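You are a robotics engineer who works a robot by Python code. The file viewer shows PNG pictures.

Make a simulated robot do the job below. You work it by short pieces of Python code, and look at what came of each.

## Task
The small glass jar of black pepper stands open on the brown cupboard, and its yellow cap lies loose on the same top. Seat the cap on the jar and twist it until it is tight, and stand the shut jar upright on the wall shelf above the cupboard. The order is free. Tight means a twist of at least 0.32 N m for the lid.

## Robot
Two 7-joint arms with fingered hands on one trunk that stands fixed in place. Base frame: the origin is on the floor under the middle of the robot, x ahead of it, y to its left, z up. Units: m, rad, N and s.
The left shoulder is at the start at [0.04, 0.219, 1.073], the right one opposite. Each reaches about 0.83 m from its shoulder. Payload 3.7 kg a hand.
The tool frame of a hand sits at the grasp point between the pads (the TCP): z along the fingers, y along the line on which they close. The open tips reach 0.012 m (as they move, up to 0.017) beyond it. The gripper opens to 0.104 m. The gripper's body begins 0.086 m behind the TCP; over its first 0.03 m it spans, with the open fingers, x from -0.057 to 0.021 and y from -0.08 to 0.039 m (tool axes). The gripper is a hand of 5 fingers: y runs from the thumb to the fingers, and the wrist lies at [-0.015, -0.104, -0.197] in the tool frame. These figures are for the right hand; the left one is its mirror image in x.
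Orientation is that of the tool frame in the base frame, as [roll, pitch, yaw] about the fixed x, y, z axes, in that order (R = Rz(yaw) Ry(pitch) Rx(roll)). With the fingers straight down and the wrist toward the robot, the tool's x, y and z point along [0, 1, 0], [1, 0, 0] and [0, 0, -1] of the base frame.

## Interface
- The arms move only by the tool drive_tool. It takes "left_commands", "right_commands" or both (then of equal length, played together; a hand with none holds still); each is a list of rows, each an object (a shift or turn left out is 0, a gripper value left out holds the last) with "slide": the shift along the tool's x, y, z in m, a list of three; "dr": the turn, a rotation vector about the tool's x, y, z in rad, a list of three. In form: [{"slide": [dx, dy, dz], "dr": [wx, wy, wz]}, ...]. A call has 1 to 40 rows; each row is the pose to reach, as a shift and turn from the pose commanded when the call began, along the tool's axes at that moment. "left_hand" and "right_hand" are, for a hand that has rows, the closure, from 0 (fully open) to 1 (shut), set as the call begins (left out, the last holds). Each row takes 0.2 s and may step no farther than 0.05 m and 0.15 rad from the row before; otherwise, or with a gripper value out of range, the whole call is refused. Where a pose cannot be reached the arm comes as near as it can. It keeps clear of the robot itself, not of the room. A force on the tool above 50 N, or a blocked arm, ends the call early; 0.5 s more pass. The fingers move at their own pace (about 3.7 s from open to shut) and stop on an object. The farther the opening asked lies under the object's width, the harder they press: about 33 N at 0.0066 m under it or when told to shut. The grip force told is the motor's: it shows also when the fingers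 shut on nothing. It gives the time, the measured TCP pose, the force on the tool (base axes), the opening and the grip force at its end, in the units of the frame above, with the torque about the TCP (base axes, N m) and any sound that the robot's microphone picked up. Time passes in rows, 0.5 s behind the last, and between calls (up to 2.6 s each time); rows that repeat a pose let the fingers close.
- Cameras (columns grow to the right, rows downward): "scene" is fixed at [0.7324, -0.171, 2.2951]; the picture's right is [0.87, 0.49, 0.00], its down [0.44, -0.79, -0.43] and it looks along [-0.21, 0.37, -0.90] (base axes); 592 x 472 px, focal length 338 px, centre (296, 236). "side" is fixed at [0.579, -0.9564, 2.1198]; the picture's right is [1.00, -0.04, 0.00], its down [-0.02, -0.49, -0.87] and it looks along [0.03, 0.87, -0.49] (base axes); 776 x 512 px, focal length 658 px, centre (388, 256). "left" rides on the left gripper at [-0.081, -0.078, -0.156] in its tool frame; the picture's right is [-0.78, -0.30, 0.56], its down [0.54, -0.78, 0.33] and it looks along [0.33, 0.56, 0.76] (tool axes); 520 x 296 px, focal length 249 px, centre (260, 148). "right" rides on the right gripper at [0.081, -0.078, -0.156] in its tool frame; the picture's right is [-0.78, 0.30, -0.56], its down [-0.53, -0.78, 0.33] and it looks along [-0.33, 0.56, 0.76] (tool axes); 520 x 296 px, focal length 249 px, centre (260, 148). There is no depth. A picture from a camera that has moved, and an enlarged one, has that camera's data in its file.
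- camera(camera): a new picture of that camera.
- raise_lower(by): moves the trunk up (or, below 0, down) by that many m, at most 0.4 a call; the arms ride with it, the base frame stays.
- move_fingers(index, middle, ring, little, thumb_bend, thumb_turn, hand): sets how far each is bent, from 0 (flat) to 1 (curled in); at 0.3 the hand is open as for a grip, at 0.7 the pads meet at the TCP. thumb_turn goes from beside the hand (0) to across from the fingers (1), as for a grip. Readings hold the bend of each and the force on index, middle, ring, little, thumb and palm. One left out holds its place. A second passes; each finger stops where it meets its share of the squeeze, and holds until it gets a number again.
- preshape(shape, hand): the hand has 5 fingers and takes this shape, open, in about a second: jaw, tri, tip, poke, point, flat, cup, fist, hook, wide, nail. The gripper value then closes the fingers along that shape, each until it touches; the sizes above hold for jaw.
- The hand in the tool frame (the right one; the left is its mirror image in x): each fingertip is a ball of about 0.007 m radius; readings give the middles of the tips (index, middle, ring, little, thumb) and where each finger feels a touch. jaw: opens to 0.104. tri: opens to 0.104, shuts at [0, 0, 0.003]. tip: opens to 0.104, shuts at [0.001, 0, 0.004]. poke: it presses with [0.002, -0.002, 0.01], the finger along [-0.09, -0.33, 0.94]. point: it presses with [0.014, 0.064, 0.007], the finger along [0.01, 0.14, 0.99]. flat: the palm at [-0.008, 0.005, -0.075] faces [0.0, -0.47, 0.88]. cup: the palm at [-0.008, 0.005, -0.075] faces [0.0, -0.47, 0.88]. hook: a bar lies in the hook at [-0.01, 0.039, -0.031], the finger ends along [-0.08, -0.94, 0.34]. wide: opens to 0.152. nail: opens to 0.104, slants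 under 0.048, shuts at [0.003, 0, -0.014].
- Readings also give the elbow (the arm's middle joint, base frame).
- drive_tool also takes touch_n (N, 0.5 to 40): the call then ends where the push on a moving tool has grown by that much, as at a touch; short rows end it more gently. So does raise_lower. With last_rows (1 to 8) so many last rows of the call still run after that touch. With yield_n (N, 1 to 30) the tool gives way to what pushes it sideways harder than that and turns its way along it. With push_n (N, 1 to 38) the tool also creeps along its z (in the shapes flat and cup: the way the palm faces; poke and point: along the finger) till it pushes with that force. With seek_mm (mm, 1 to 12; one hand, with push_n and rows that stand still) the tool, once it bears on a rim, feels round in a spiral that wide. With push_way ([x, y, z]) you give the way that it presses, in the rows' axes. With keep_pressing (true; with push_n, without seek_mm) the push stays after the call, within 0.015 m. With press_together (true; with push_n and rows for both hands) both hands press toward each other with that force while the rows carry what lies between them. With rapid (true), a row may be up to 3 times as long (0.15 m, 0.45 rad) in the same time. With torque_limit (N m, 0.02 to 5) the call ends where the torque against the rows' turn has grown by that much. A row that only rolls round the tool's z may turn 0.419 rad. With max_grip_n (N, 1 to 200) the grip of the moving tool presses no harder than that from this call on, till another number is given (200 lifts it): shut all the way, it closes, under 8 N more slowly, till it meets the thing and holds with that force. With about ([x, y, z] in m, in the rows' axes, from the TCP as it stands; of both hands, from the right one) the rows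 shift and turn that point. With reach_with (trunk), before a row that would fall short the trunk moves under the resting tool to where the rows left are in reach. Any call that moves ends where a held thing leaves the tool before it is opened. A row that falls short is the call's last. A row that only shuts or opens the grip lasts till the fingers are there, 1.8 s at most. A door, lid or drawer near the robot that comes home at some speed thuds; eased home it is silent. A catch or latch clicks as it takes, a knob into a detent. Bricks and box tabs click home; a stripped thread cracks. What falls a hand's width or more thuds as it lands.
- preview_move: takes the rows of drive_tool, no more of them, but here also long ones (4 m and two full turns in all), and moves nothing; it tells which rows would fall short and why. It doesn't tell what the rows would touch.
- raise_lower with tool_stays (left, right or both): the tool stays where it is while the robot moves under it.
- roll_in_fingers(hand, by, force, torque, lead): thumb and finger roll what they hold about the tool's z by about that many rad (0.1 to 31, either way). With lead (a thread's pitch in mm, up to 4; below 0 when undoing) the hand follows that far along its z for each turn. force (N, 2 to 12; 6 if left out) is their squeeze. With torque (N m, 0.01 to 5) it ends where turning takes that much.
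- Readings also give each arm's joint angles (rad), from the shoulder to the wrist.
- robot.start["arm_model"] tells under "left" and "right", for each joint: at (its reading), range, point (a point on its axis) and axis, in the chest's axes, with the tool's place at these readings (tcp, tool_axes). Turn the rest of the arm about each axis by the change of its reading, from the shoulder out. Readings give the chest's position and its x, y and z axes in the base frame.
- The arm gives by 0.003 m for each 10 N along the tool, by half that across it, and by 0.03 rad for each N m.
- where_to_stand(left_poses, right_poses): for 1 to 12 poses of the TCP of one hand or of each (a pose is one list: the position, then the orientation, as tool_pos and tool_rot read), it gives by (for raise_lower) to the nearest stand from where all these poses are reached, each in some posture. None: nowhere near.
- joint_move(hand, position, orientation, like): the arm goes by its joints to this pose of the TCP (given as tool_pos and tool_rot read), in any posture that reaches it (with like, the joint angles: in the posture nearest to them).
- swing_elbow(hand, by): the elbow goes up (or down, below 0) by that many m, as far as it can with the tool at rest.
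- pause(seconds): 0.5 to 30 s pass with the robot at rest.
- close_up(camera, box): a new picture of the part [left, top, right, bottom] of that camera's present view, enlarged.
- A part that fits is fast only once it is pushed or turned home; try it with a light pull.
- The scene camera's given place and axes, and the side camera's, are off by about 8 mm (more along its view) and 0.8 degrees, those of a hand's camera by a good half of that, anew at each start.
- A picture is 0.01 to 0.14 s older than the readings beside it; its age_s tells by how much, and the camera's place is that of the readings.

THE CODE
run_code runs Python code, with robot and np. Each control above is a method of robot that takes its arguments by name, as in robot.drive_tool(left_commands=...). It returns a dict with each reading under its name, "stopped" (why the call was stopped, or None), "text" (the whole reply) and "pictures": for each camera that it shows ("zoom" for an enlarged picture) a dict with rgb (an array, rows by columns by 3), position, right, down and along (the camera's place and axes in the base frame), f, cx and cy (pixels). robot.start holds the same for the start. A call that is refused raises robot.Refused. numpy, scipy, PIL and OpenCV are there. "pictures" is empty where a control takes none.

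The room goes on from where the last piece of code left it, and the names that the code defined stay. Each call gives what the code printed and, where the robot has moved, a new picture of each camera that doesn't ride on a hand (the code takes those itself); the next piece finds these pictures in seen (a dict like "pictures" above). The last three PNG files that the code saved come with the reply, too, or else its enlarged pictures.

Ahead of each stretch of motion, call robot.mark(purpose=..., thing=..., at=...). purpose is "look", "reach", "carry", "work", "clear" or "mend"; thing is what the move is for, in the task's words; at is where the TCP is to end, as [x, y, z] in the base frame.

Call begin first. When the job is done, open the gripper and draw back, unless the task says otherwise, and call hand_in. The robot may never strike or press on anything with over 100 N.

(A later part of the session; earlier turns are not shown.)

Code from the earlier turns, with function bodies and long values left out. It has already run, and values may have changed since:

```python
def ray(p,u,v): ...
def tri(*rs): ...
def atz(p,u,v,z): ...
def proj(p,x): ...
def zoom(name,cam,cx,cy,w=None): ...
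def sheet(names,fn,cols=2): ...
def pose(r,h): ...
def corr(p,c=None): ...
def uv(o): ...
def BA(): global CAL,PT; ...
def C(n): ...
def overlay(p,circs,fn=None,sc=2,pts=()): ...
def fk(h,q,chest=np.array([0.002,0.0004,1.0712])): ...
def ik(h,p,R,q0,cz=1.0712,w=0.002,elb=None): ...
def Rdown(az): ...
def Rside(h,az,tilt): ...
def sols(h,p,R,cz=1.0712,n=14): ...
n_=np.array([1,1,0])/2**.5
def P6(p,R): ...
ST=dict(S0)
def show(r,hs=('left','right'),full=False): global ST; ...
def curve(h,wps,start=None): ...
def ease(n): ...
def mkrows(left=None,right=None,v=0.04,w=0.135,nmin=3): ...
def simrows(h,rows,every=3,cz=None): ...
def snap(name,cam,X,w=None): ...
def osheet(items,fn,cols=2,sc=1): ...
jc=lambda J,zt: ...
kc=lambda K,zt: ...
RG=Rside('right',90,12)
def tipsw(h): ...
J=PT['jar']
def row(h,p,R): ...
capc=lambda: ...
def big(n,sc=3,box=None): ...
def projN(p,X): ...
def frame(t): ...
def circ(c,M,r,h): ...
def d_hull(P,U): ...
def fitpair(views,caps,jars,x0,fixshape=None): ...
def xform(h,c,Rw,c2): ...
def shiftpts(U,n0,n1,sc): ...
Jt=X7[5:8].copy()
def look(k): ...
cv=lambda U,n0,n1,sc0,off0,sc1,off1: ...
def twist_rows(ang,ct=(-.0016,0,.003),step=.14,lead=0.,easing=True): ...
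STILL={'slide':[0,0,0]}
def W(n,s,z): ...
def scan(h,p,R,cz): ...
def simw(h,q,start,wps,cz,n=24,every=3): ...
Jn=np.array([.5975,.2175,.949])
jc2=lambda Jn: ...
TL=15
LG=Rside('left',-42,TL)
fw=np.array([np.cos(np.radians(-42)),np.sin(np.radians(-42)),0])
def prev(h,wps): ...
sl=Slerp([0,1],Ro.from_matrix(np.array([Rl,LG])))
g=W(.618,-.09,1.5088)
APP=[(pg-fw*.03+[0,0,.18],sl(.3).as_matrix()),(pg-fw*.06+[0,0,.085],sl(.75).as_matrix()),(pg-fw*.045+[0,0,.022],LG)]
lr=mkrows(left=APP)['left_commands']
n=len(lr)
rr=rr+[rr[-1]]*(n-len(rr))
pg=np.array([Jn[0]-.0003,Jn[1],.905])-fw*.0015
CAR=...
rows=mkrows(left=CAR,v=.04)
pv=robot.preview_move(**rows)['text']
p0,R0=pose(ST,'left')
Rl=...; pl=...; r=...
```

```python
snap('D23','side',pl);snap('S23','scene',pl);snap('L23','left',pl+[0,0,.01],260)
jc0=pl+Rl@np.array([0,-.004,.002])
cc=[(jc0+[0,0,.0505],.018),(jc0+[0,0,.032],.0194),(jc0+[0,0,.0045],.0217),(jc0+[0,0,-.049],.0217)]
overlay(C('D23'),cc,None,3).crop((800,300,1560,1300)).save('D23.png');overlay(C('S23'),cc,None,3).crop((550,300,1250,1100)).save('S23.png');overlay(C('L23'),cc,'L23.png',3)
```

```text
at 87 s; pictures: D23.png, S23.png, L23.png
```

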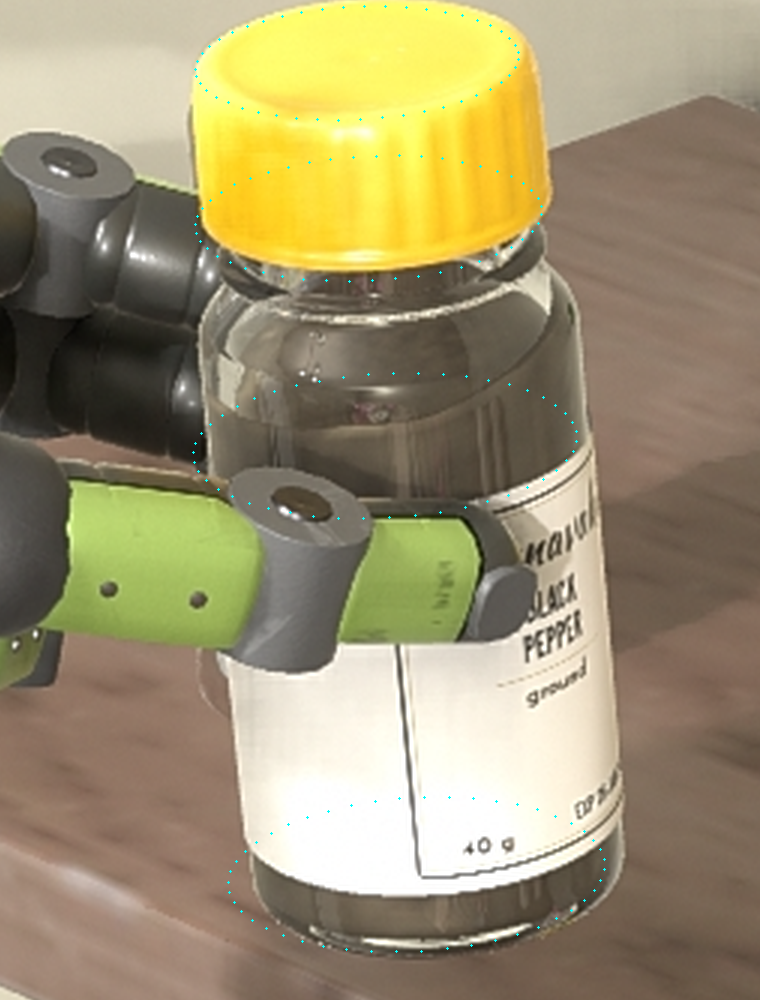

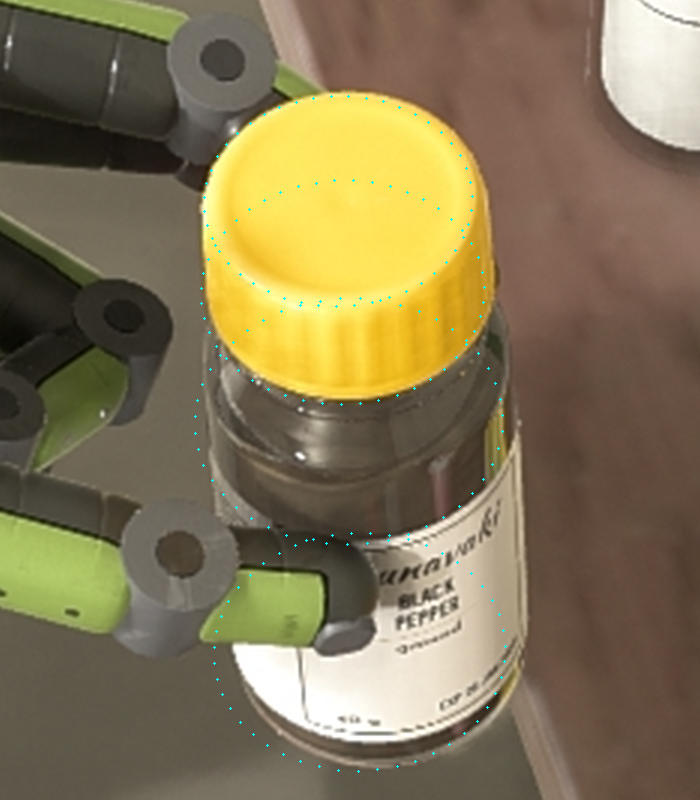

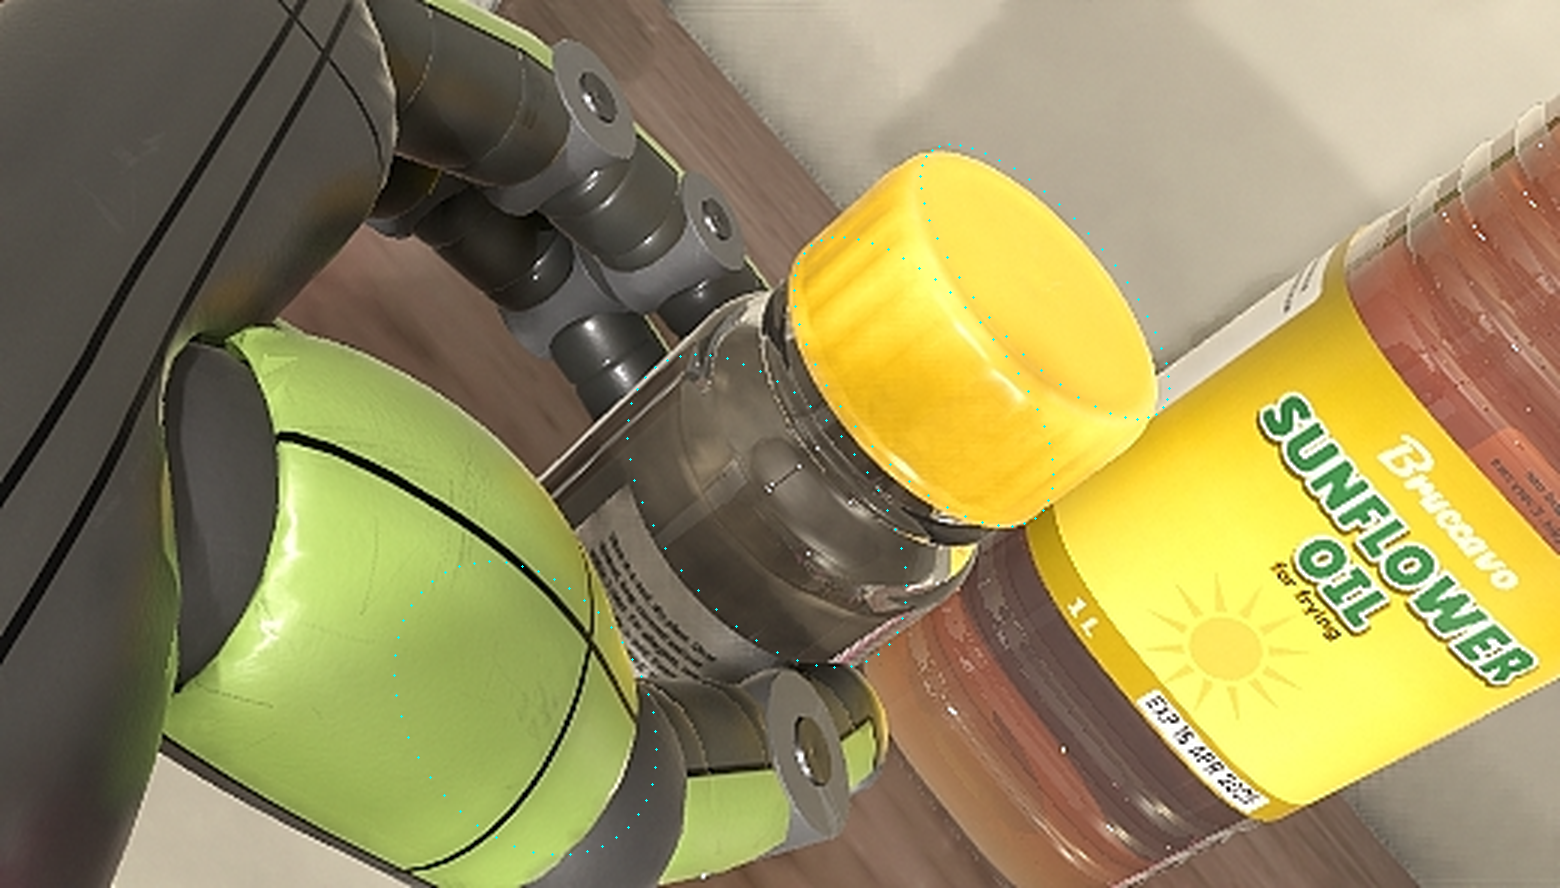

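```python
RS=Rside('left',20,16);ps=W(.622,-.083,1.571)
rows=mkrows(left=[(W(.605,-.085,1.588),Rside('left',19,16)),(ps,RS)],v=.016);pv=robot.preview_move(**rows)['text'];print(pv)
if pv.startswith('every row'):
    robot.mark(purpose='carry',thing='shut jar of black pepper',at=W(.622,-.083,1.562).tolist())
    r=robot.drive_tool(**rows);show(r,('left',))
    pl,Rl=pose(ST,'left')
    if r['stopped'] is None:
        r=robot.drive_tool(left_commands=[row('left',pl-[0,0,d],Rl) for d in np.arange(.0015,.02,.0015)],touch_n=2.5);show(r,('left',),True)
    pl,Rl=pose(ST,'left')
    snap('D24','side',pl,150);snap('S24','scene',pl,110);snap('L24','left',pl,400)
    jc0=pl+Rl@np.array([0,-.004,.003]);cc=[([jc0[0],jc0[1],1.5088+.103],.018),([jc0[0],jc0[1],1.5088+.004],.0217)]
    osheet([(n,cc,()) for n in('D24','S24','L24')],'c24.png')
```

```text
every row is in reach
left fingertips at the last pose, as now bent (base frame): [[0.497, 0.401, 1.577], [0.492, 0.4, 1.56], [0.435, 0.351, 1.563], [0.427, 0.347, 1.553], [0.511, 0.353, 1.569]]
t 89.3 stopped None chest [0.0028, -0.0004, 1.2265]
left p [0.499  0.3798 1.5693] az_y 109.9 z [ 0.905  0.325 -0.275] F [0.5, 0.6, -0.7] T [0.03, -0.02, 0.04] w 0.0321 gf 15.1 ff [7.5, 7.6, 0.0, 0.1, 15.1, 0.0]
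    q [2.669, 0.634, -1.901, 1.4, 0.902, -1.909, 2.536] elb [0.1644, 0.392, 1.4581]
  * left_touch: [[-0.0096, 0.017, 0.0041], [0.0089, 0.0165, 0.0044], -, -, [-0.0009, -0.0252, 0.0043]]
  * left joints allow a turn about the tool's z of: [5.061, -0.698]
t 91.2 stopped stopped in row 7 (left hand): the force on the tool changed by as much as was asked; the commanded pose now lies on the row's line, as far along as the tool got chest [0.0026, -0.0005, 1.2265]
left p [0.498  0.3796 1.5615] az_y 109.9 z [ 0.905  0.325 -0.275] F [-0.4, 0.6, 0.6] T [0.03, -0.01, -0.01] w 0.0321 gf 15.4 ff [7.3, 7.8, 0.0, 0.0, 14.9, 0.0]
    q [2.66, 0.651, -1.897, 1.431, 0.897, -1.918, 2.553] elb [0.1696, 0.3964, 1.4556]
    tips [[-0.0097, 0.0208, 0.0043], [0.0088, 0.0224, 0.0033], [0.0247, -0.0052, -0.0649], [0.0367, -0.0051, -0.0699], [-0.0009, -0.0304, 0.0031]] [0.59, 0.59, 1.0, 1.0, 0.55, 1.0]
  * left_touch: [[-0.0086, 0.017, 0.0049], [0.0089, 0.0173, 0.004], -, -, [-0.0013, -0.0245, 0.0034]]
  * left joints allow a turn about the tool's z of: [5.061, -0.698]
  * stopped in row 7 (left hand): the force on the tool changed by as much as was asked; the commanded pose now lies on the row's line, as far along as the tool got
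at 91 s; pictures: scene, side, c24.png
```

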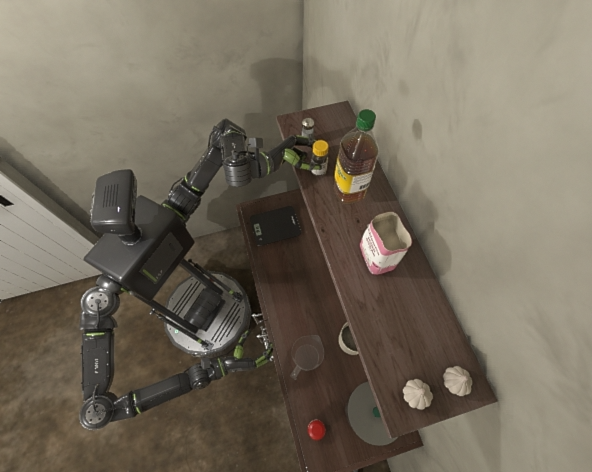

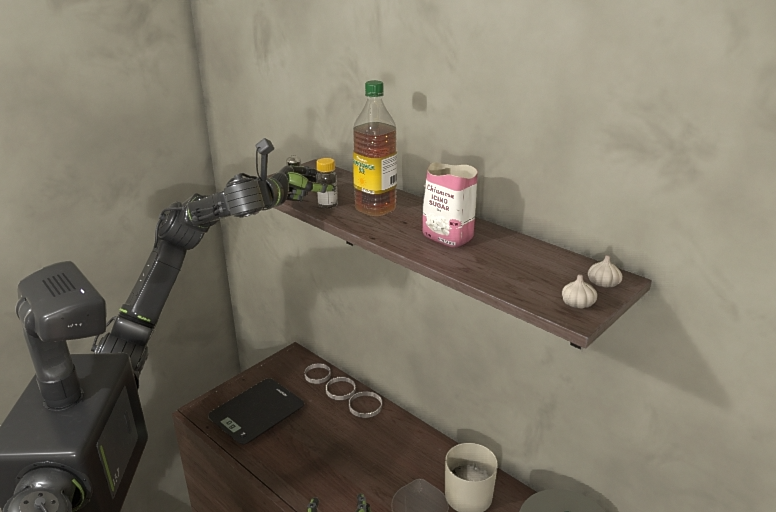

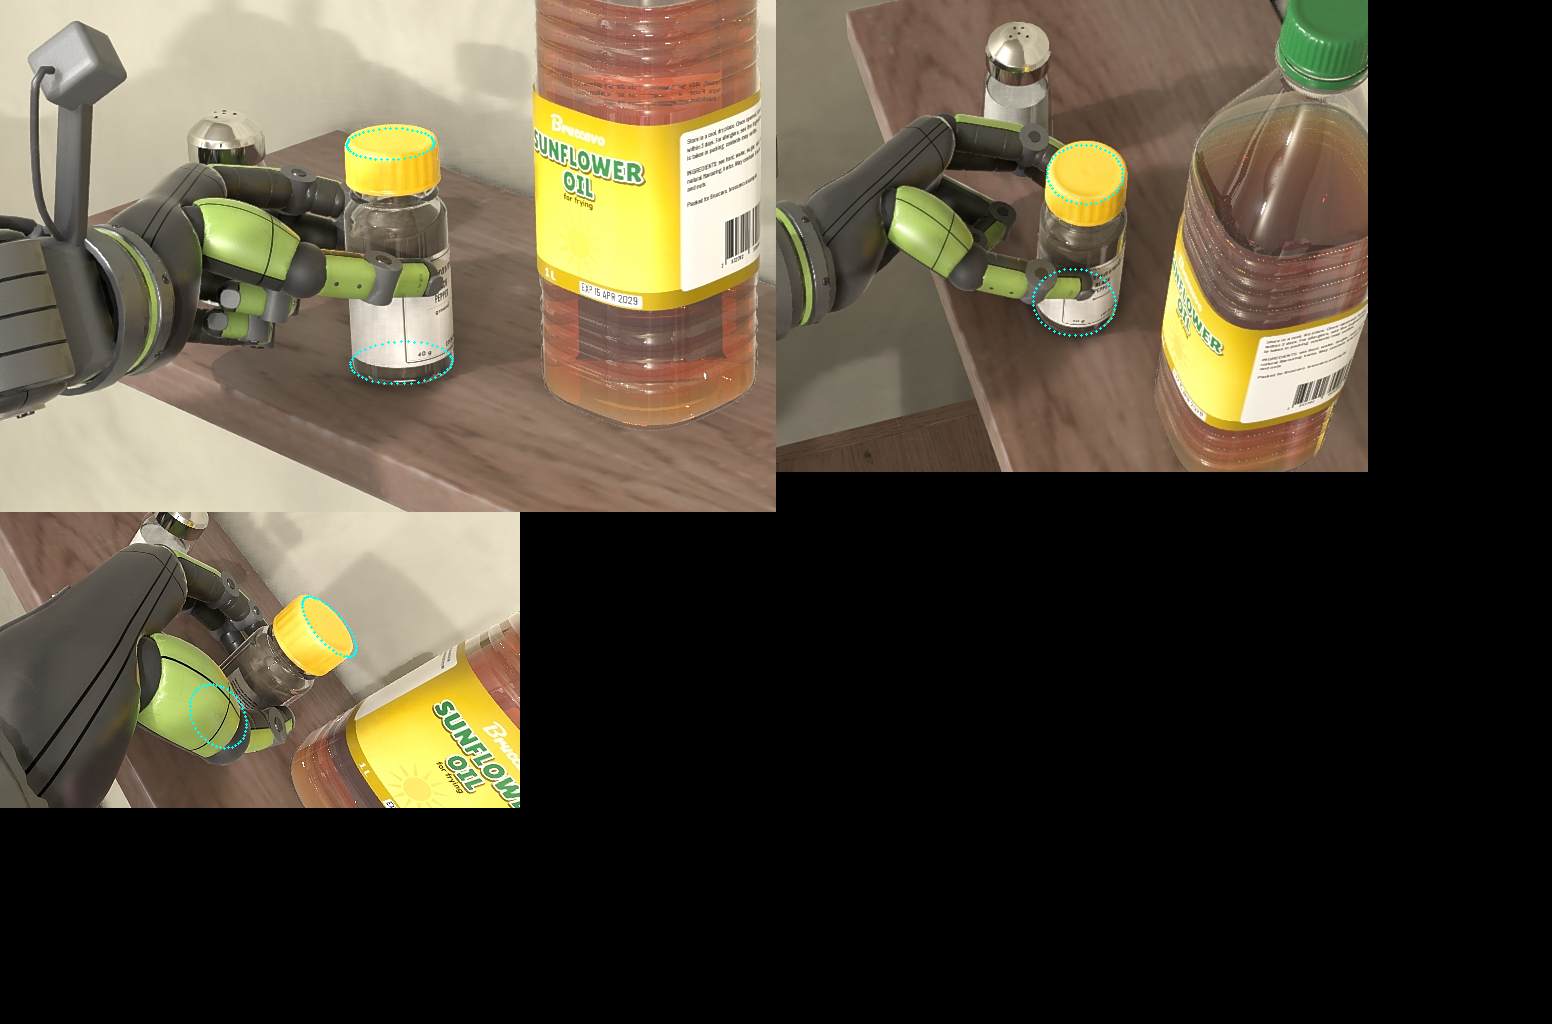

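```python
pl,Rl=pose(ST,'left');b=np.array([np.cos(np.radians(212)),np.sin(np.radians(212)),0])
pe=W(.485,-.10,1.575)
rows=[STILL]+mkrows(left=[(pl+b*.04+[0,0,.005],Rl),(pe,Rside('left',10,14))],v=.02)['left_commands'];pv=robot.preview_move(left_commands=rows)['text'];print(pv)
if pv.startswith('every row'):
    robot.mark(purpose='clear',thing='shut jar of black pepper',at=pe.tolist())
    r=robot.drive_tool(left_commands=[STILL],left_hand=.36);show(r,('left',))
    if r['left_grip_width']>.058 and max(r['left_finger forces'])<.5:
        r=robot.drive_tool(left_commands=rows[1:]);show(r)
    snap('D25','side',pl,170);snap('S25','scene',pl,130);zoom('S26','scene',320,330,260);zoom('D26','side',380,430,380)
    osheet([('D25',cc,[PT['salt'],PT['bot']]),('S25',cc,[PT['salt'],PT['bot']]),('D26',[],[]),('S26',[],[PT['red'],PT['knob']])],'c25.png')
```

```text
every row is in reach
left fingertips at the last pose, as now bent (base frame): [[0.416, 0.294, 1.583], [0.412, 0.294, 1.565], [0.347, 0.255, 1.566], [0.339, 0.253, 1.556], [0.422, 0.243, 1.575]]
t 92.8 stopped None chest [0.0026, -0.0005, 1.2265]
left p [0.4981 0.3796 1.5614] az_y 109.9 z [ 0.905  0.325 -0.275] F [0.9, -0.1, -0.6] T [0.04, 0.01, 0.01] w 0.0683 gf 0.0 ff [0.0, 0.0, 0.1, 0.0, 0.0, 0.0]
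    q [2.66, 0.651, -1.897, 1.431, 0.897, -1.918, 2.553] elb [0.1696, 0.3964, 1.4556]
  * left_mean force: [-0.14, -0.05, 0.04]
  * right_mean force: [0.14, -0.16, 0.01]
  * left joints allow a turn about the tool's z of: [5.061, -0.698]
t 95.4 stopped None chest [0.0017, -0.0008, 1.2252]
left p [0.4143 0.2702 1.5757] az_y 99.9 z [ 0.955  0.169 -0.245] F [0.0, 0.2, 0.3] T [0.01, 0.0, -0.03] w 0.0681 gf 0.1 ff [0.0, 0.0, 0.1, 0.1, 0.1, 0.0]
    q [2.882, 0.574, -1.871, 1.67, 1.187, -2.011, 2.691] elb [0.1176, 0.375, 1.4922]
right p [ 0.5187 -0.0579  1.0739] az_y -0.1 z [ 0.003  0.979 -0.203] F [-0.4, -1.0, 0.1] T [-0.02, 0.0, 0.0] w 0.0703 gf 0.1 ff [0.1, 0.0, 0.1, 0.0, 0.1, 0.1]
    q [1.18, 0.974, -1.491, 1.869, -2.227, -0.009, -1.326] elb [0.2186, -0.4692, 1.1547]
  * left joints allow a turn about the tool's z of: [5.411, -0.349]
at 95 s; pictures: scene, side, c25.png
```

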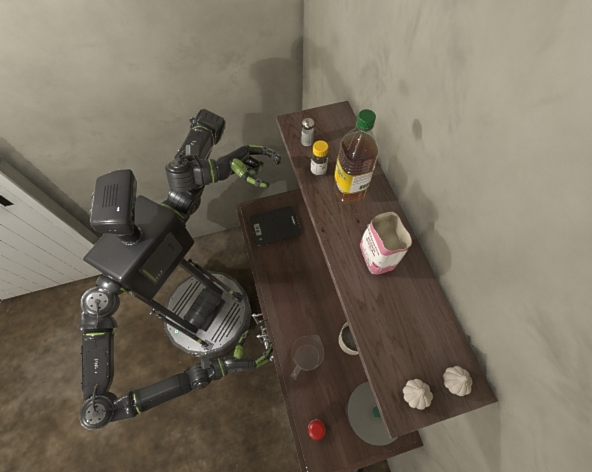

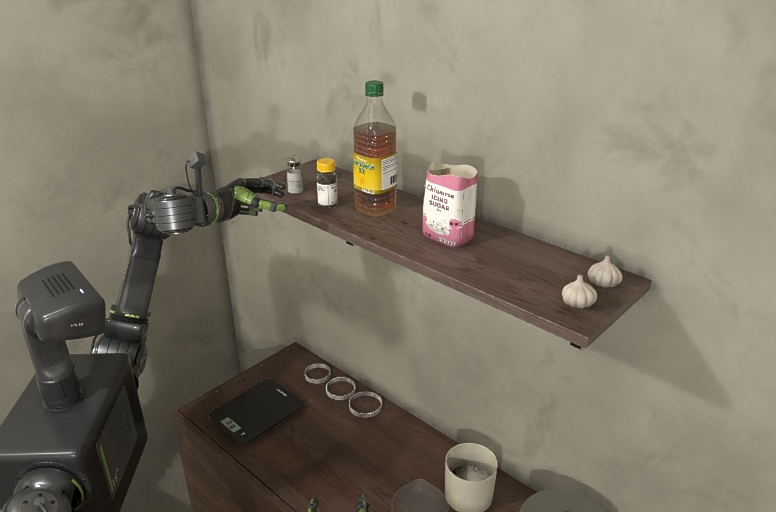

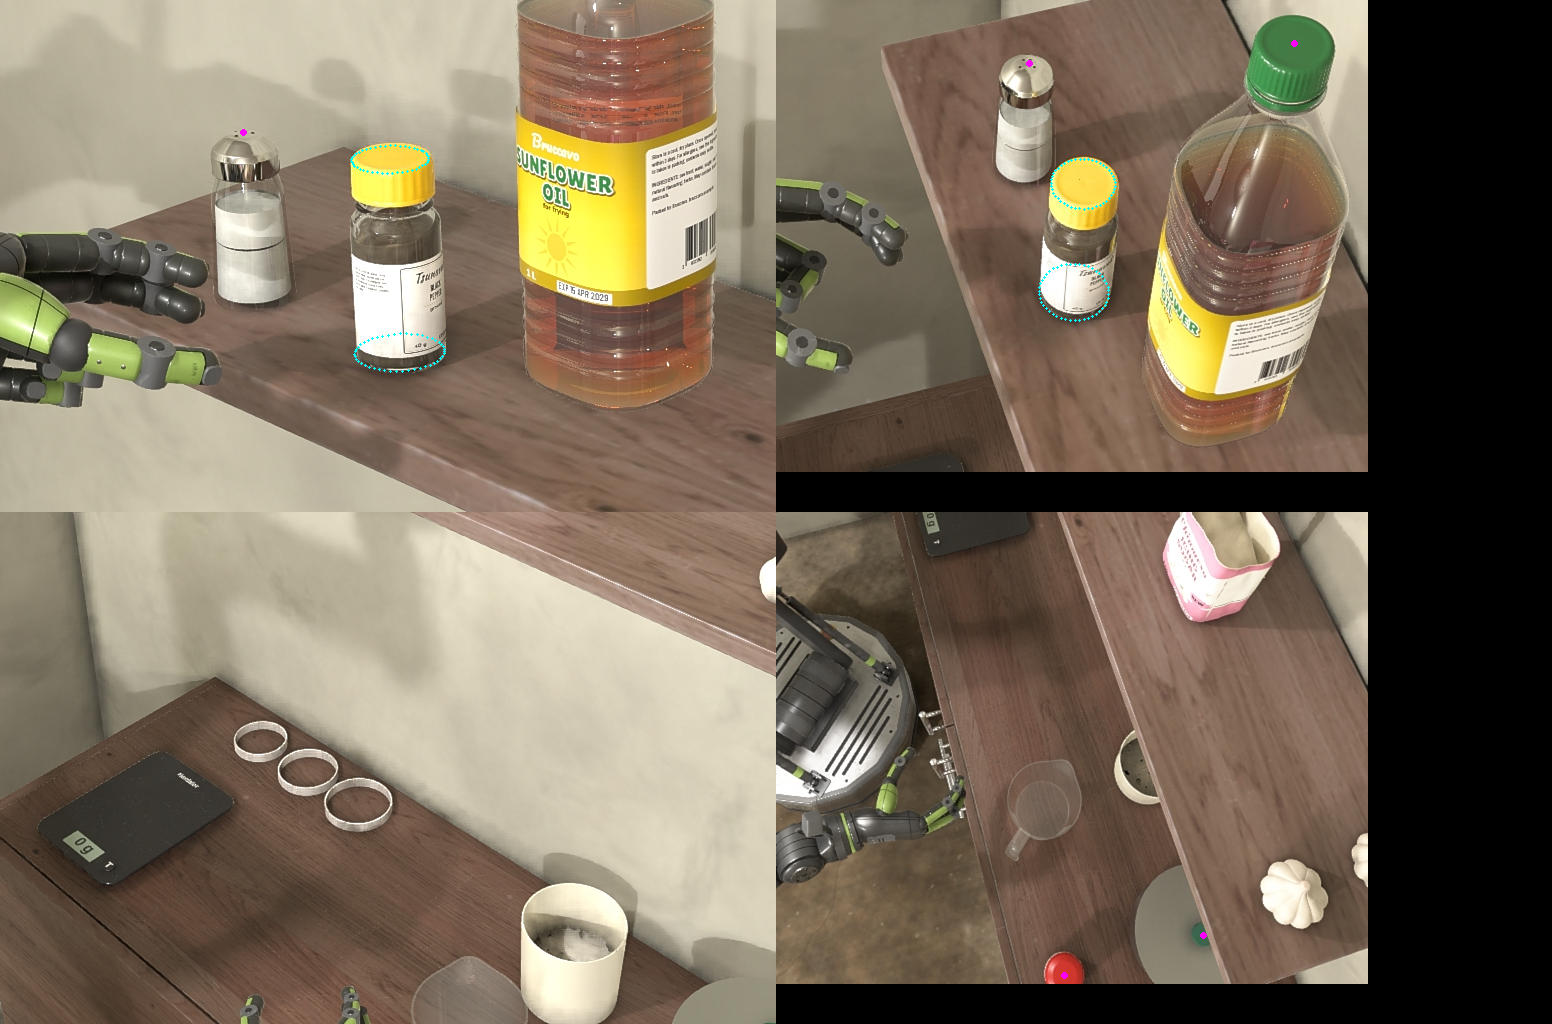

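Request:
hand_in()

```text
Handed in.
```

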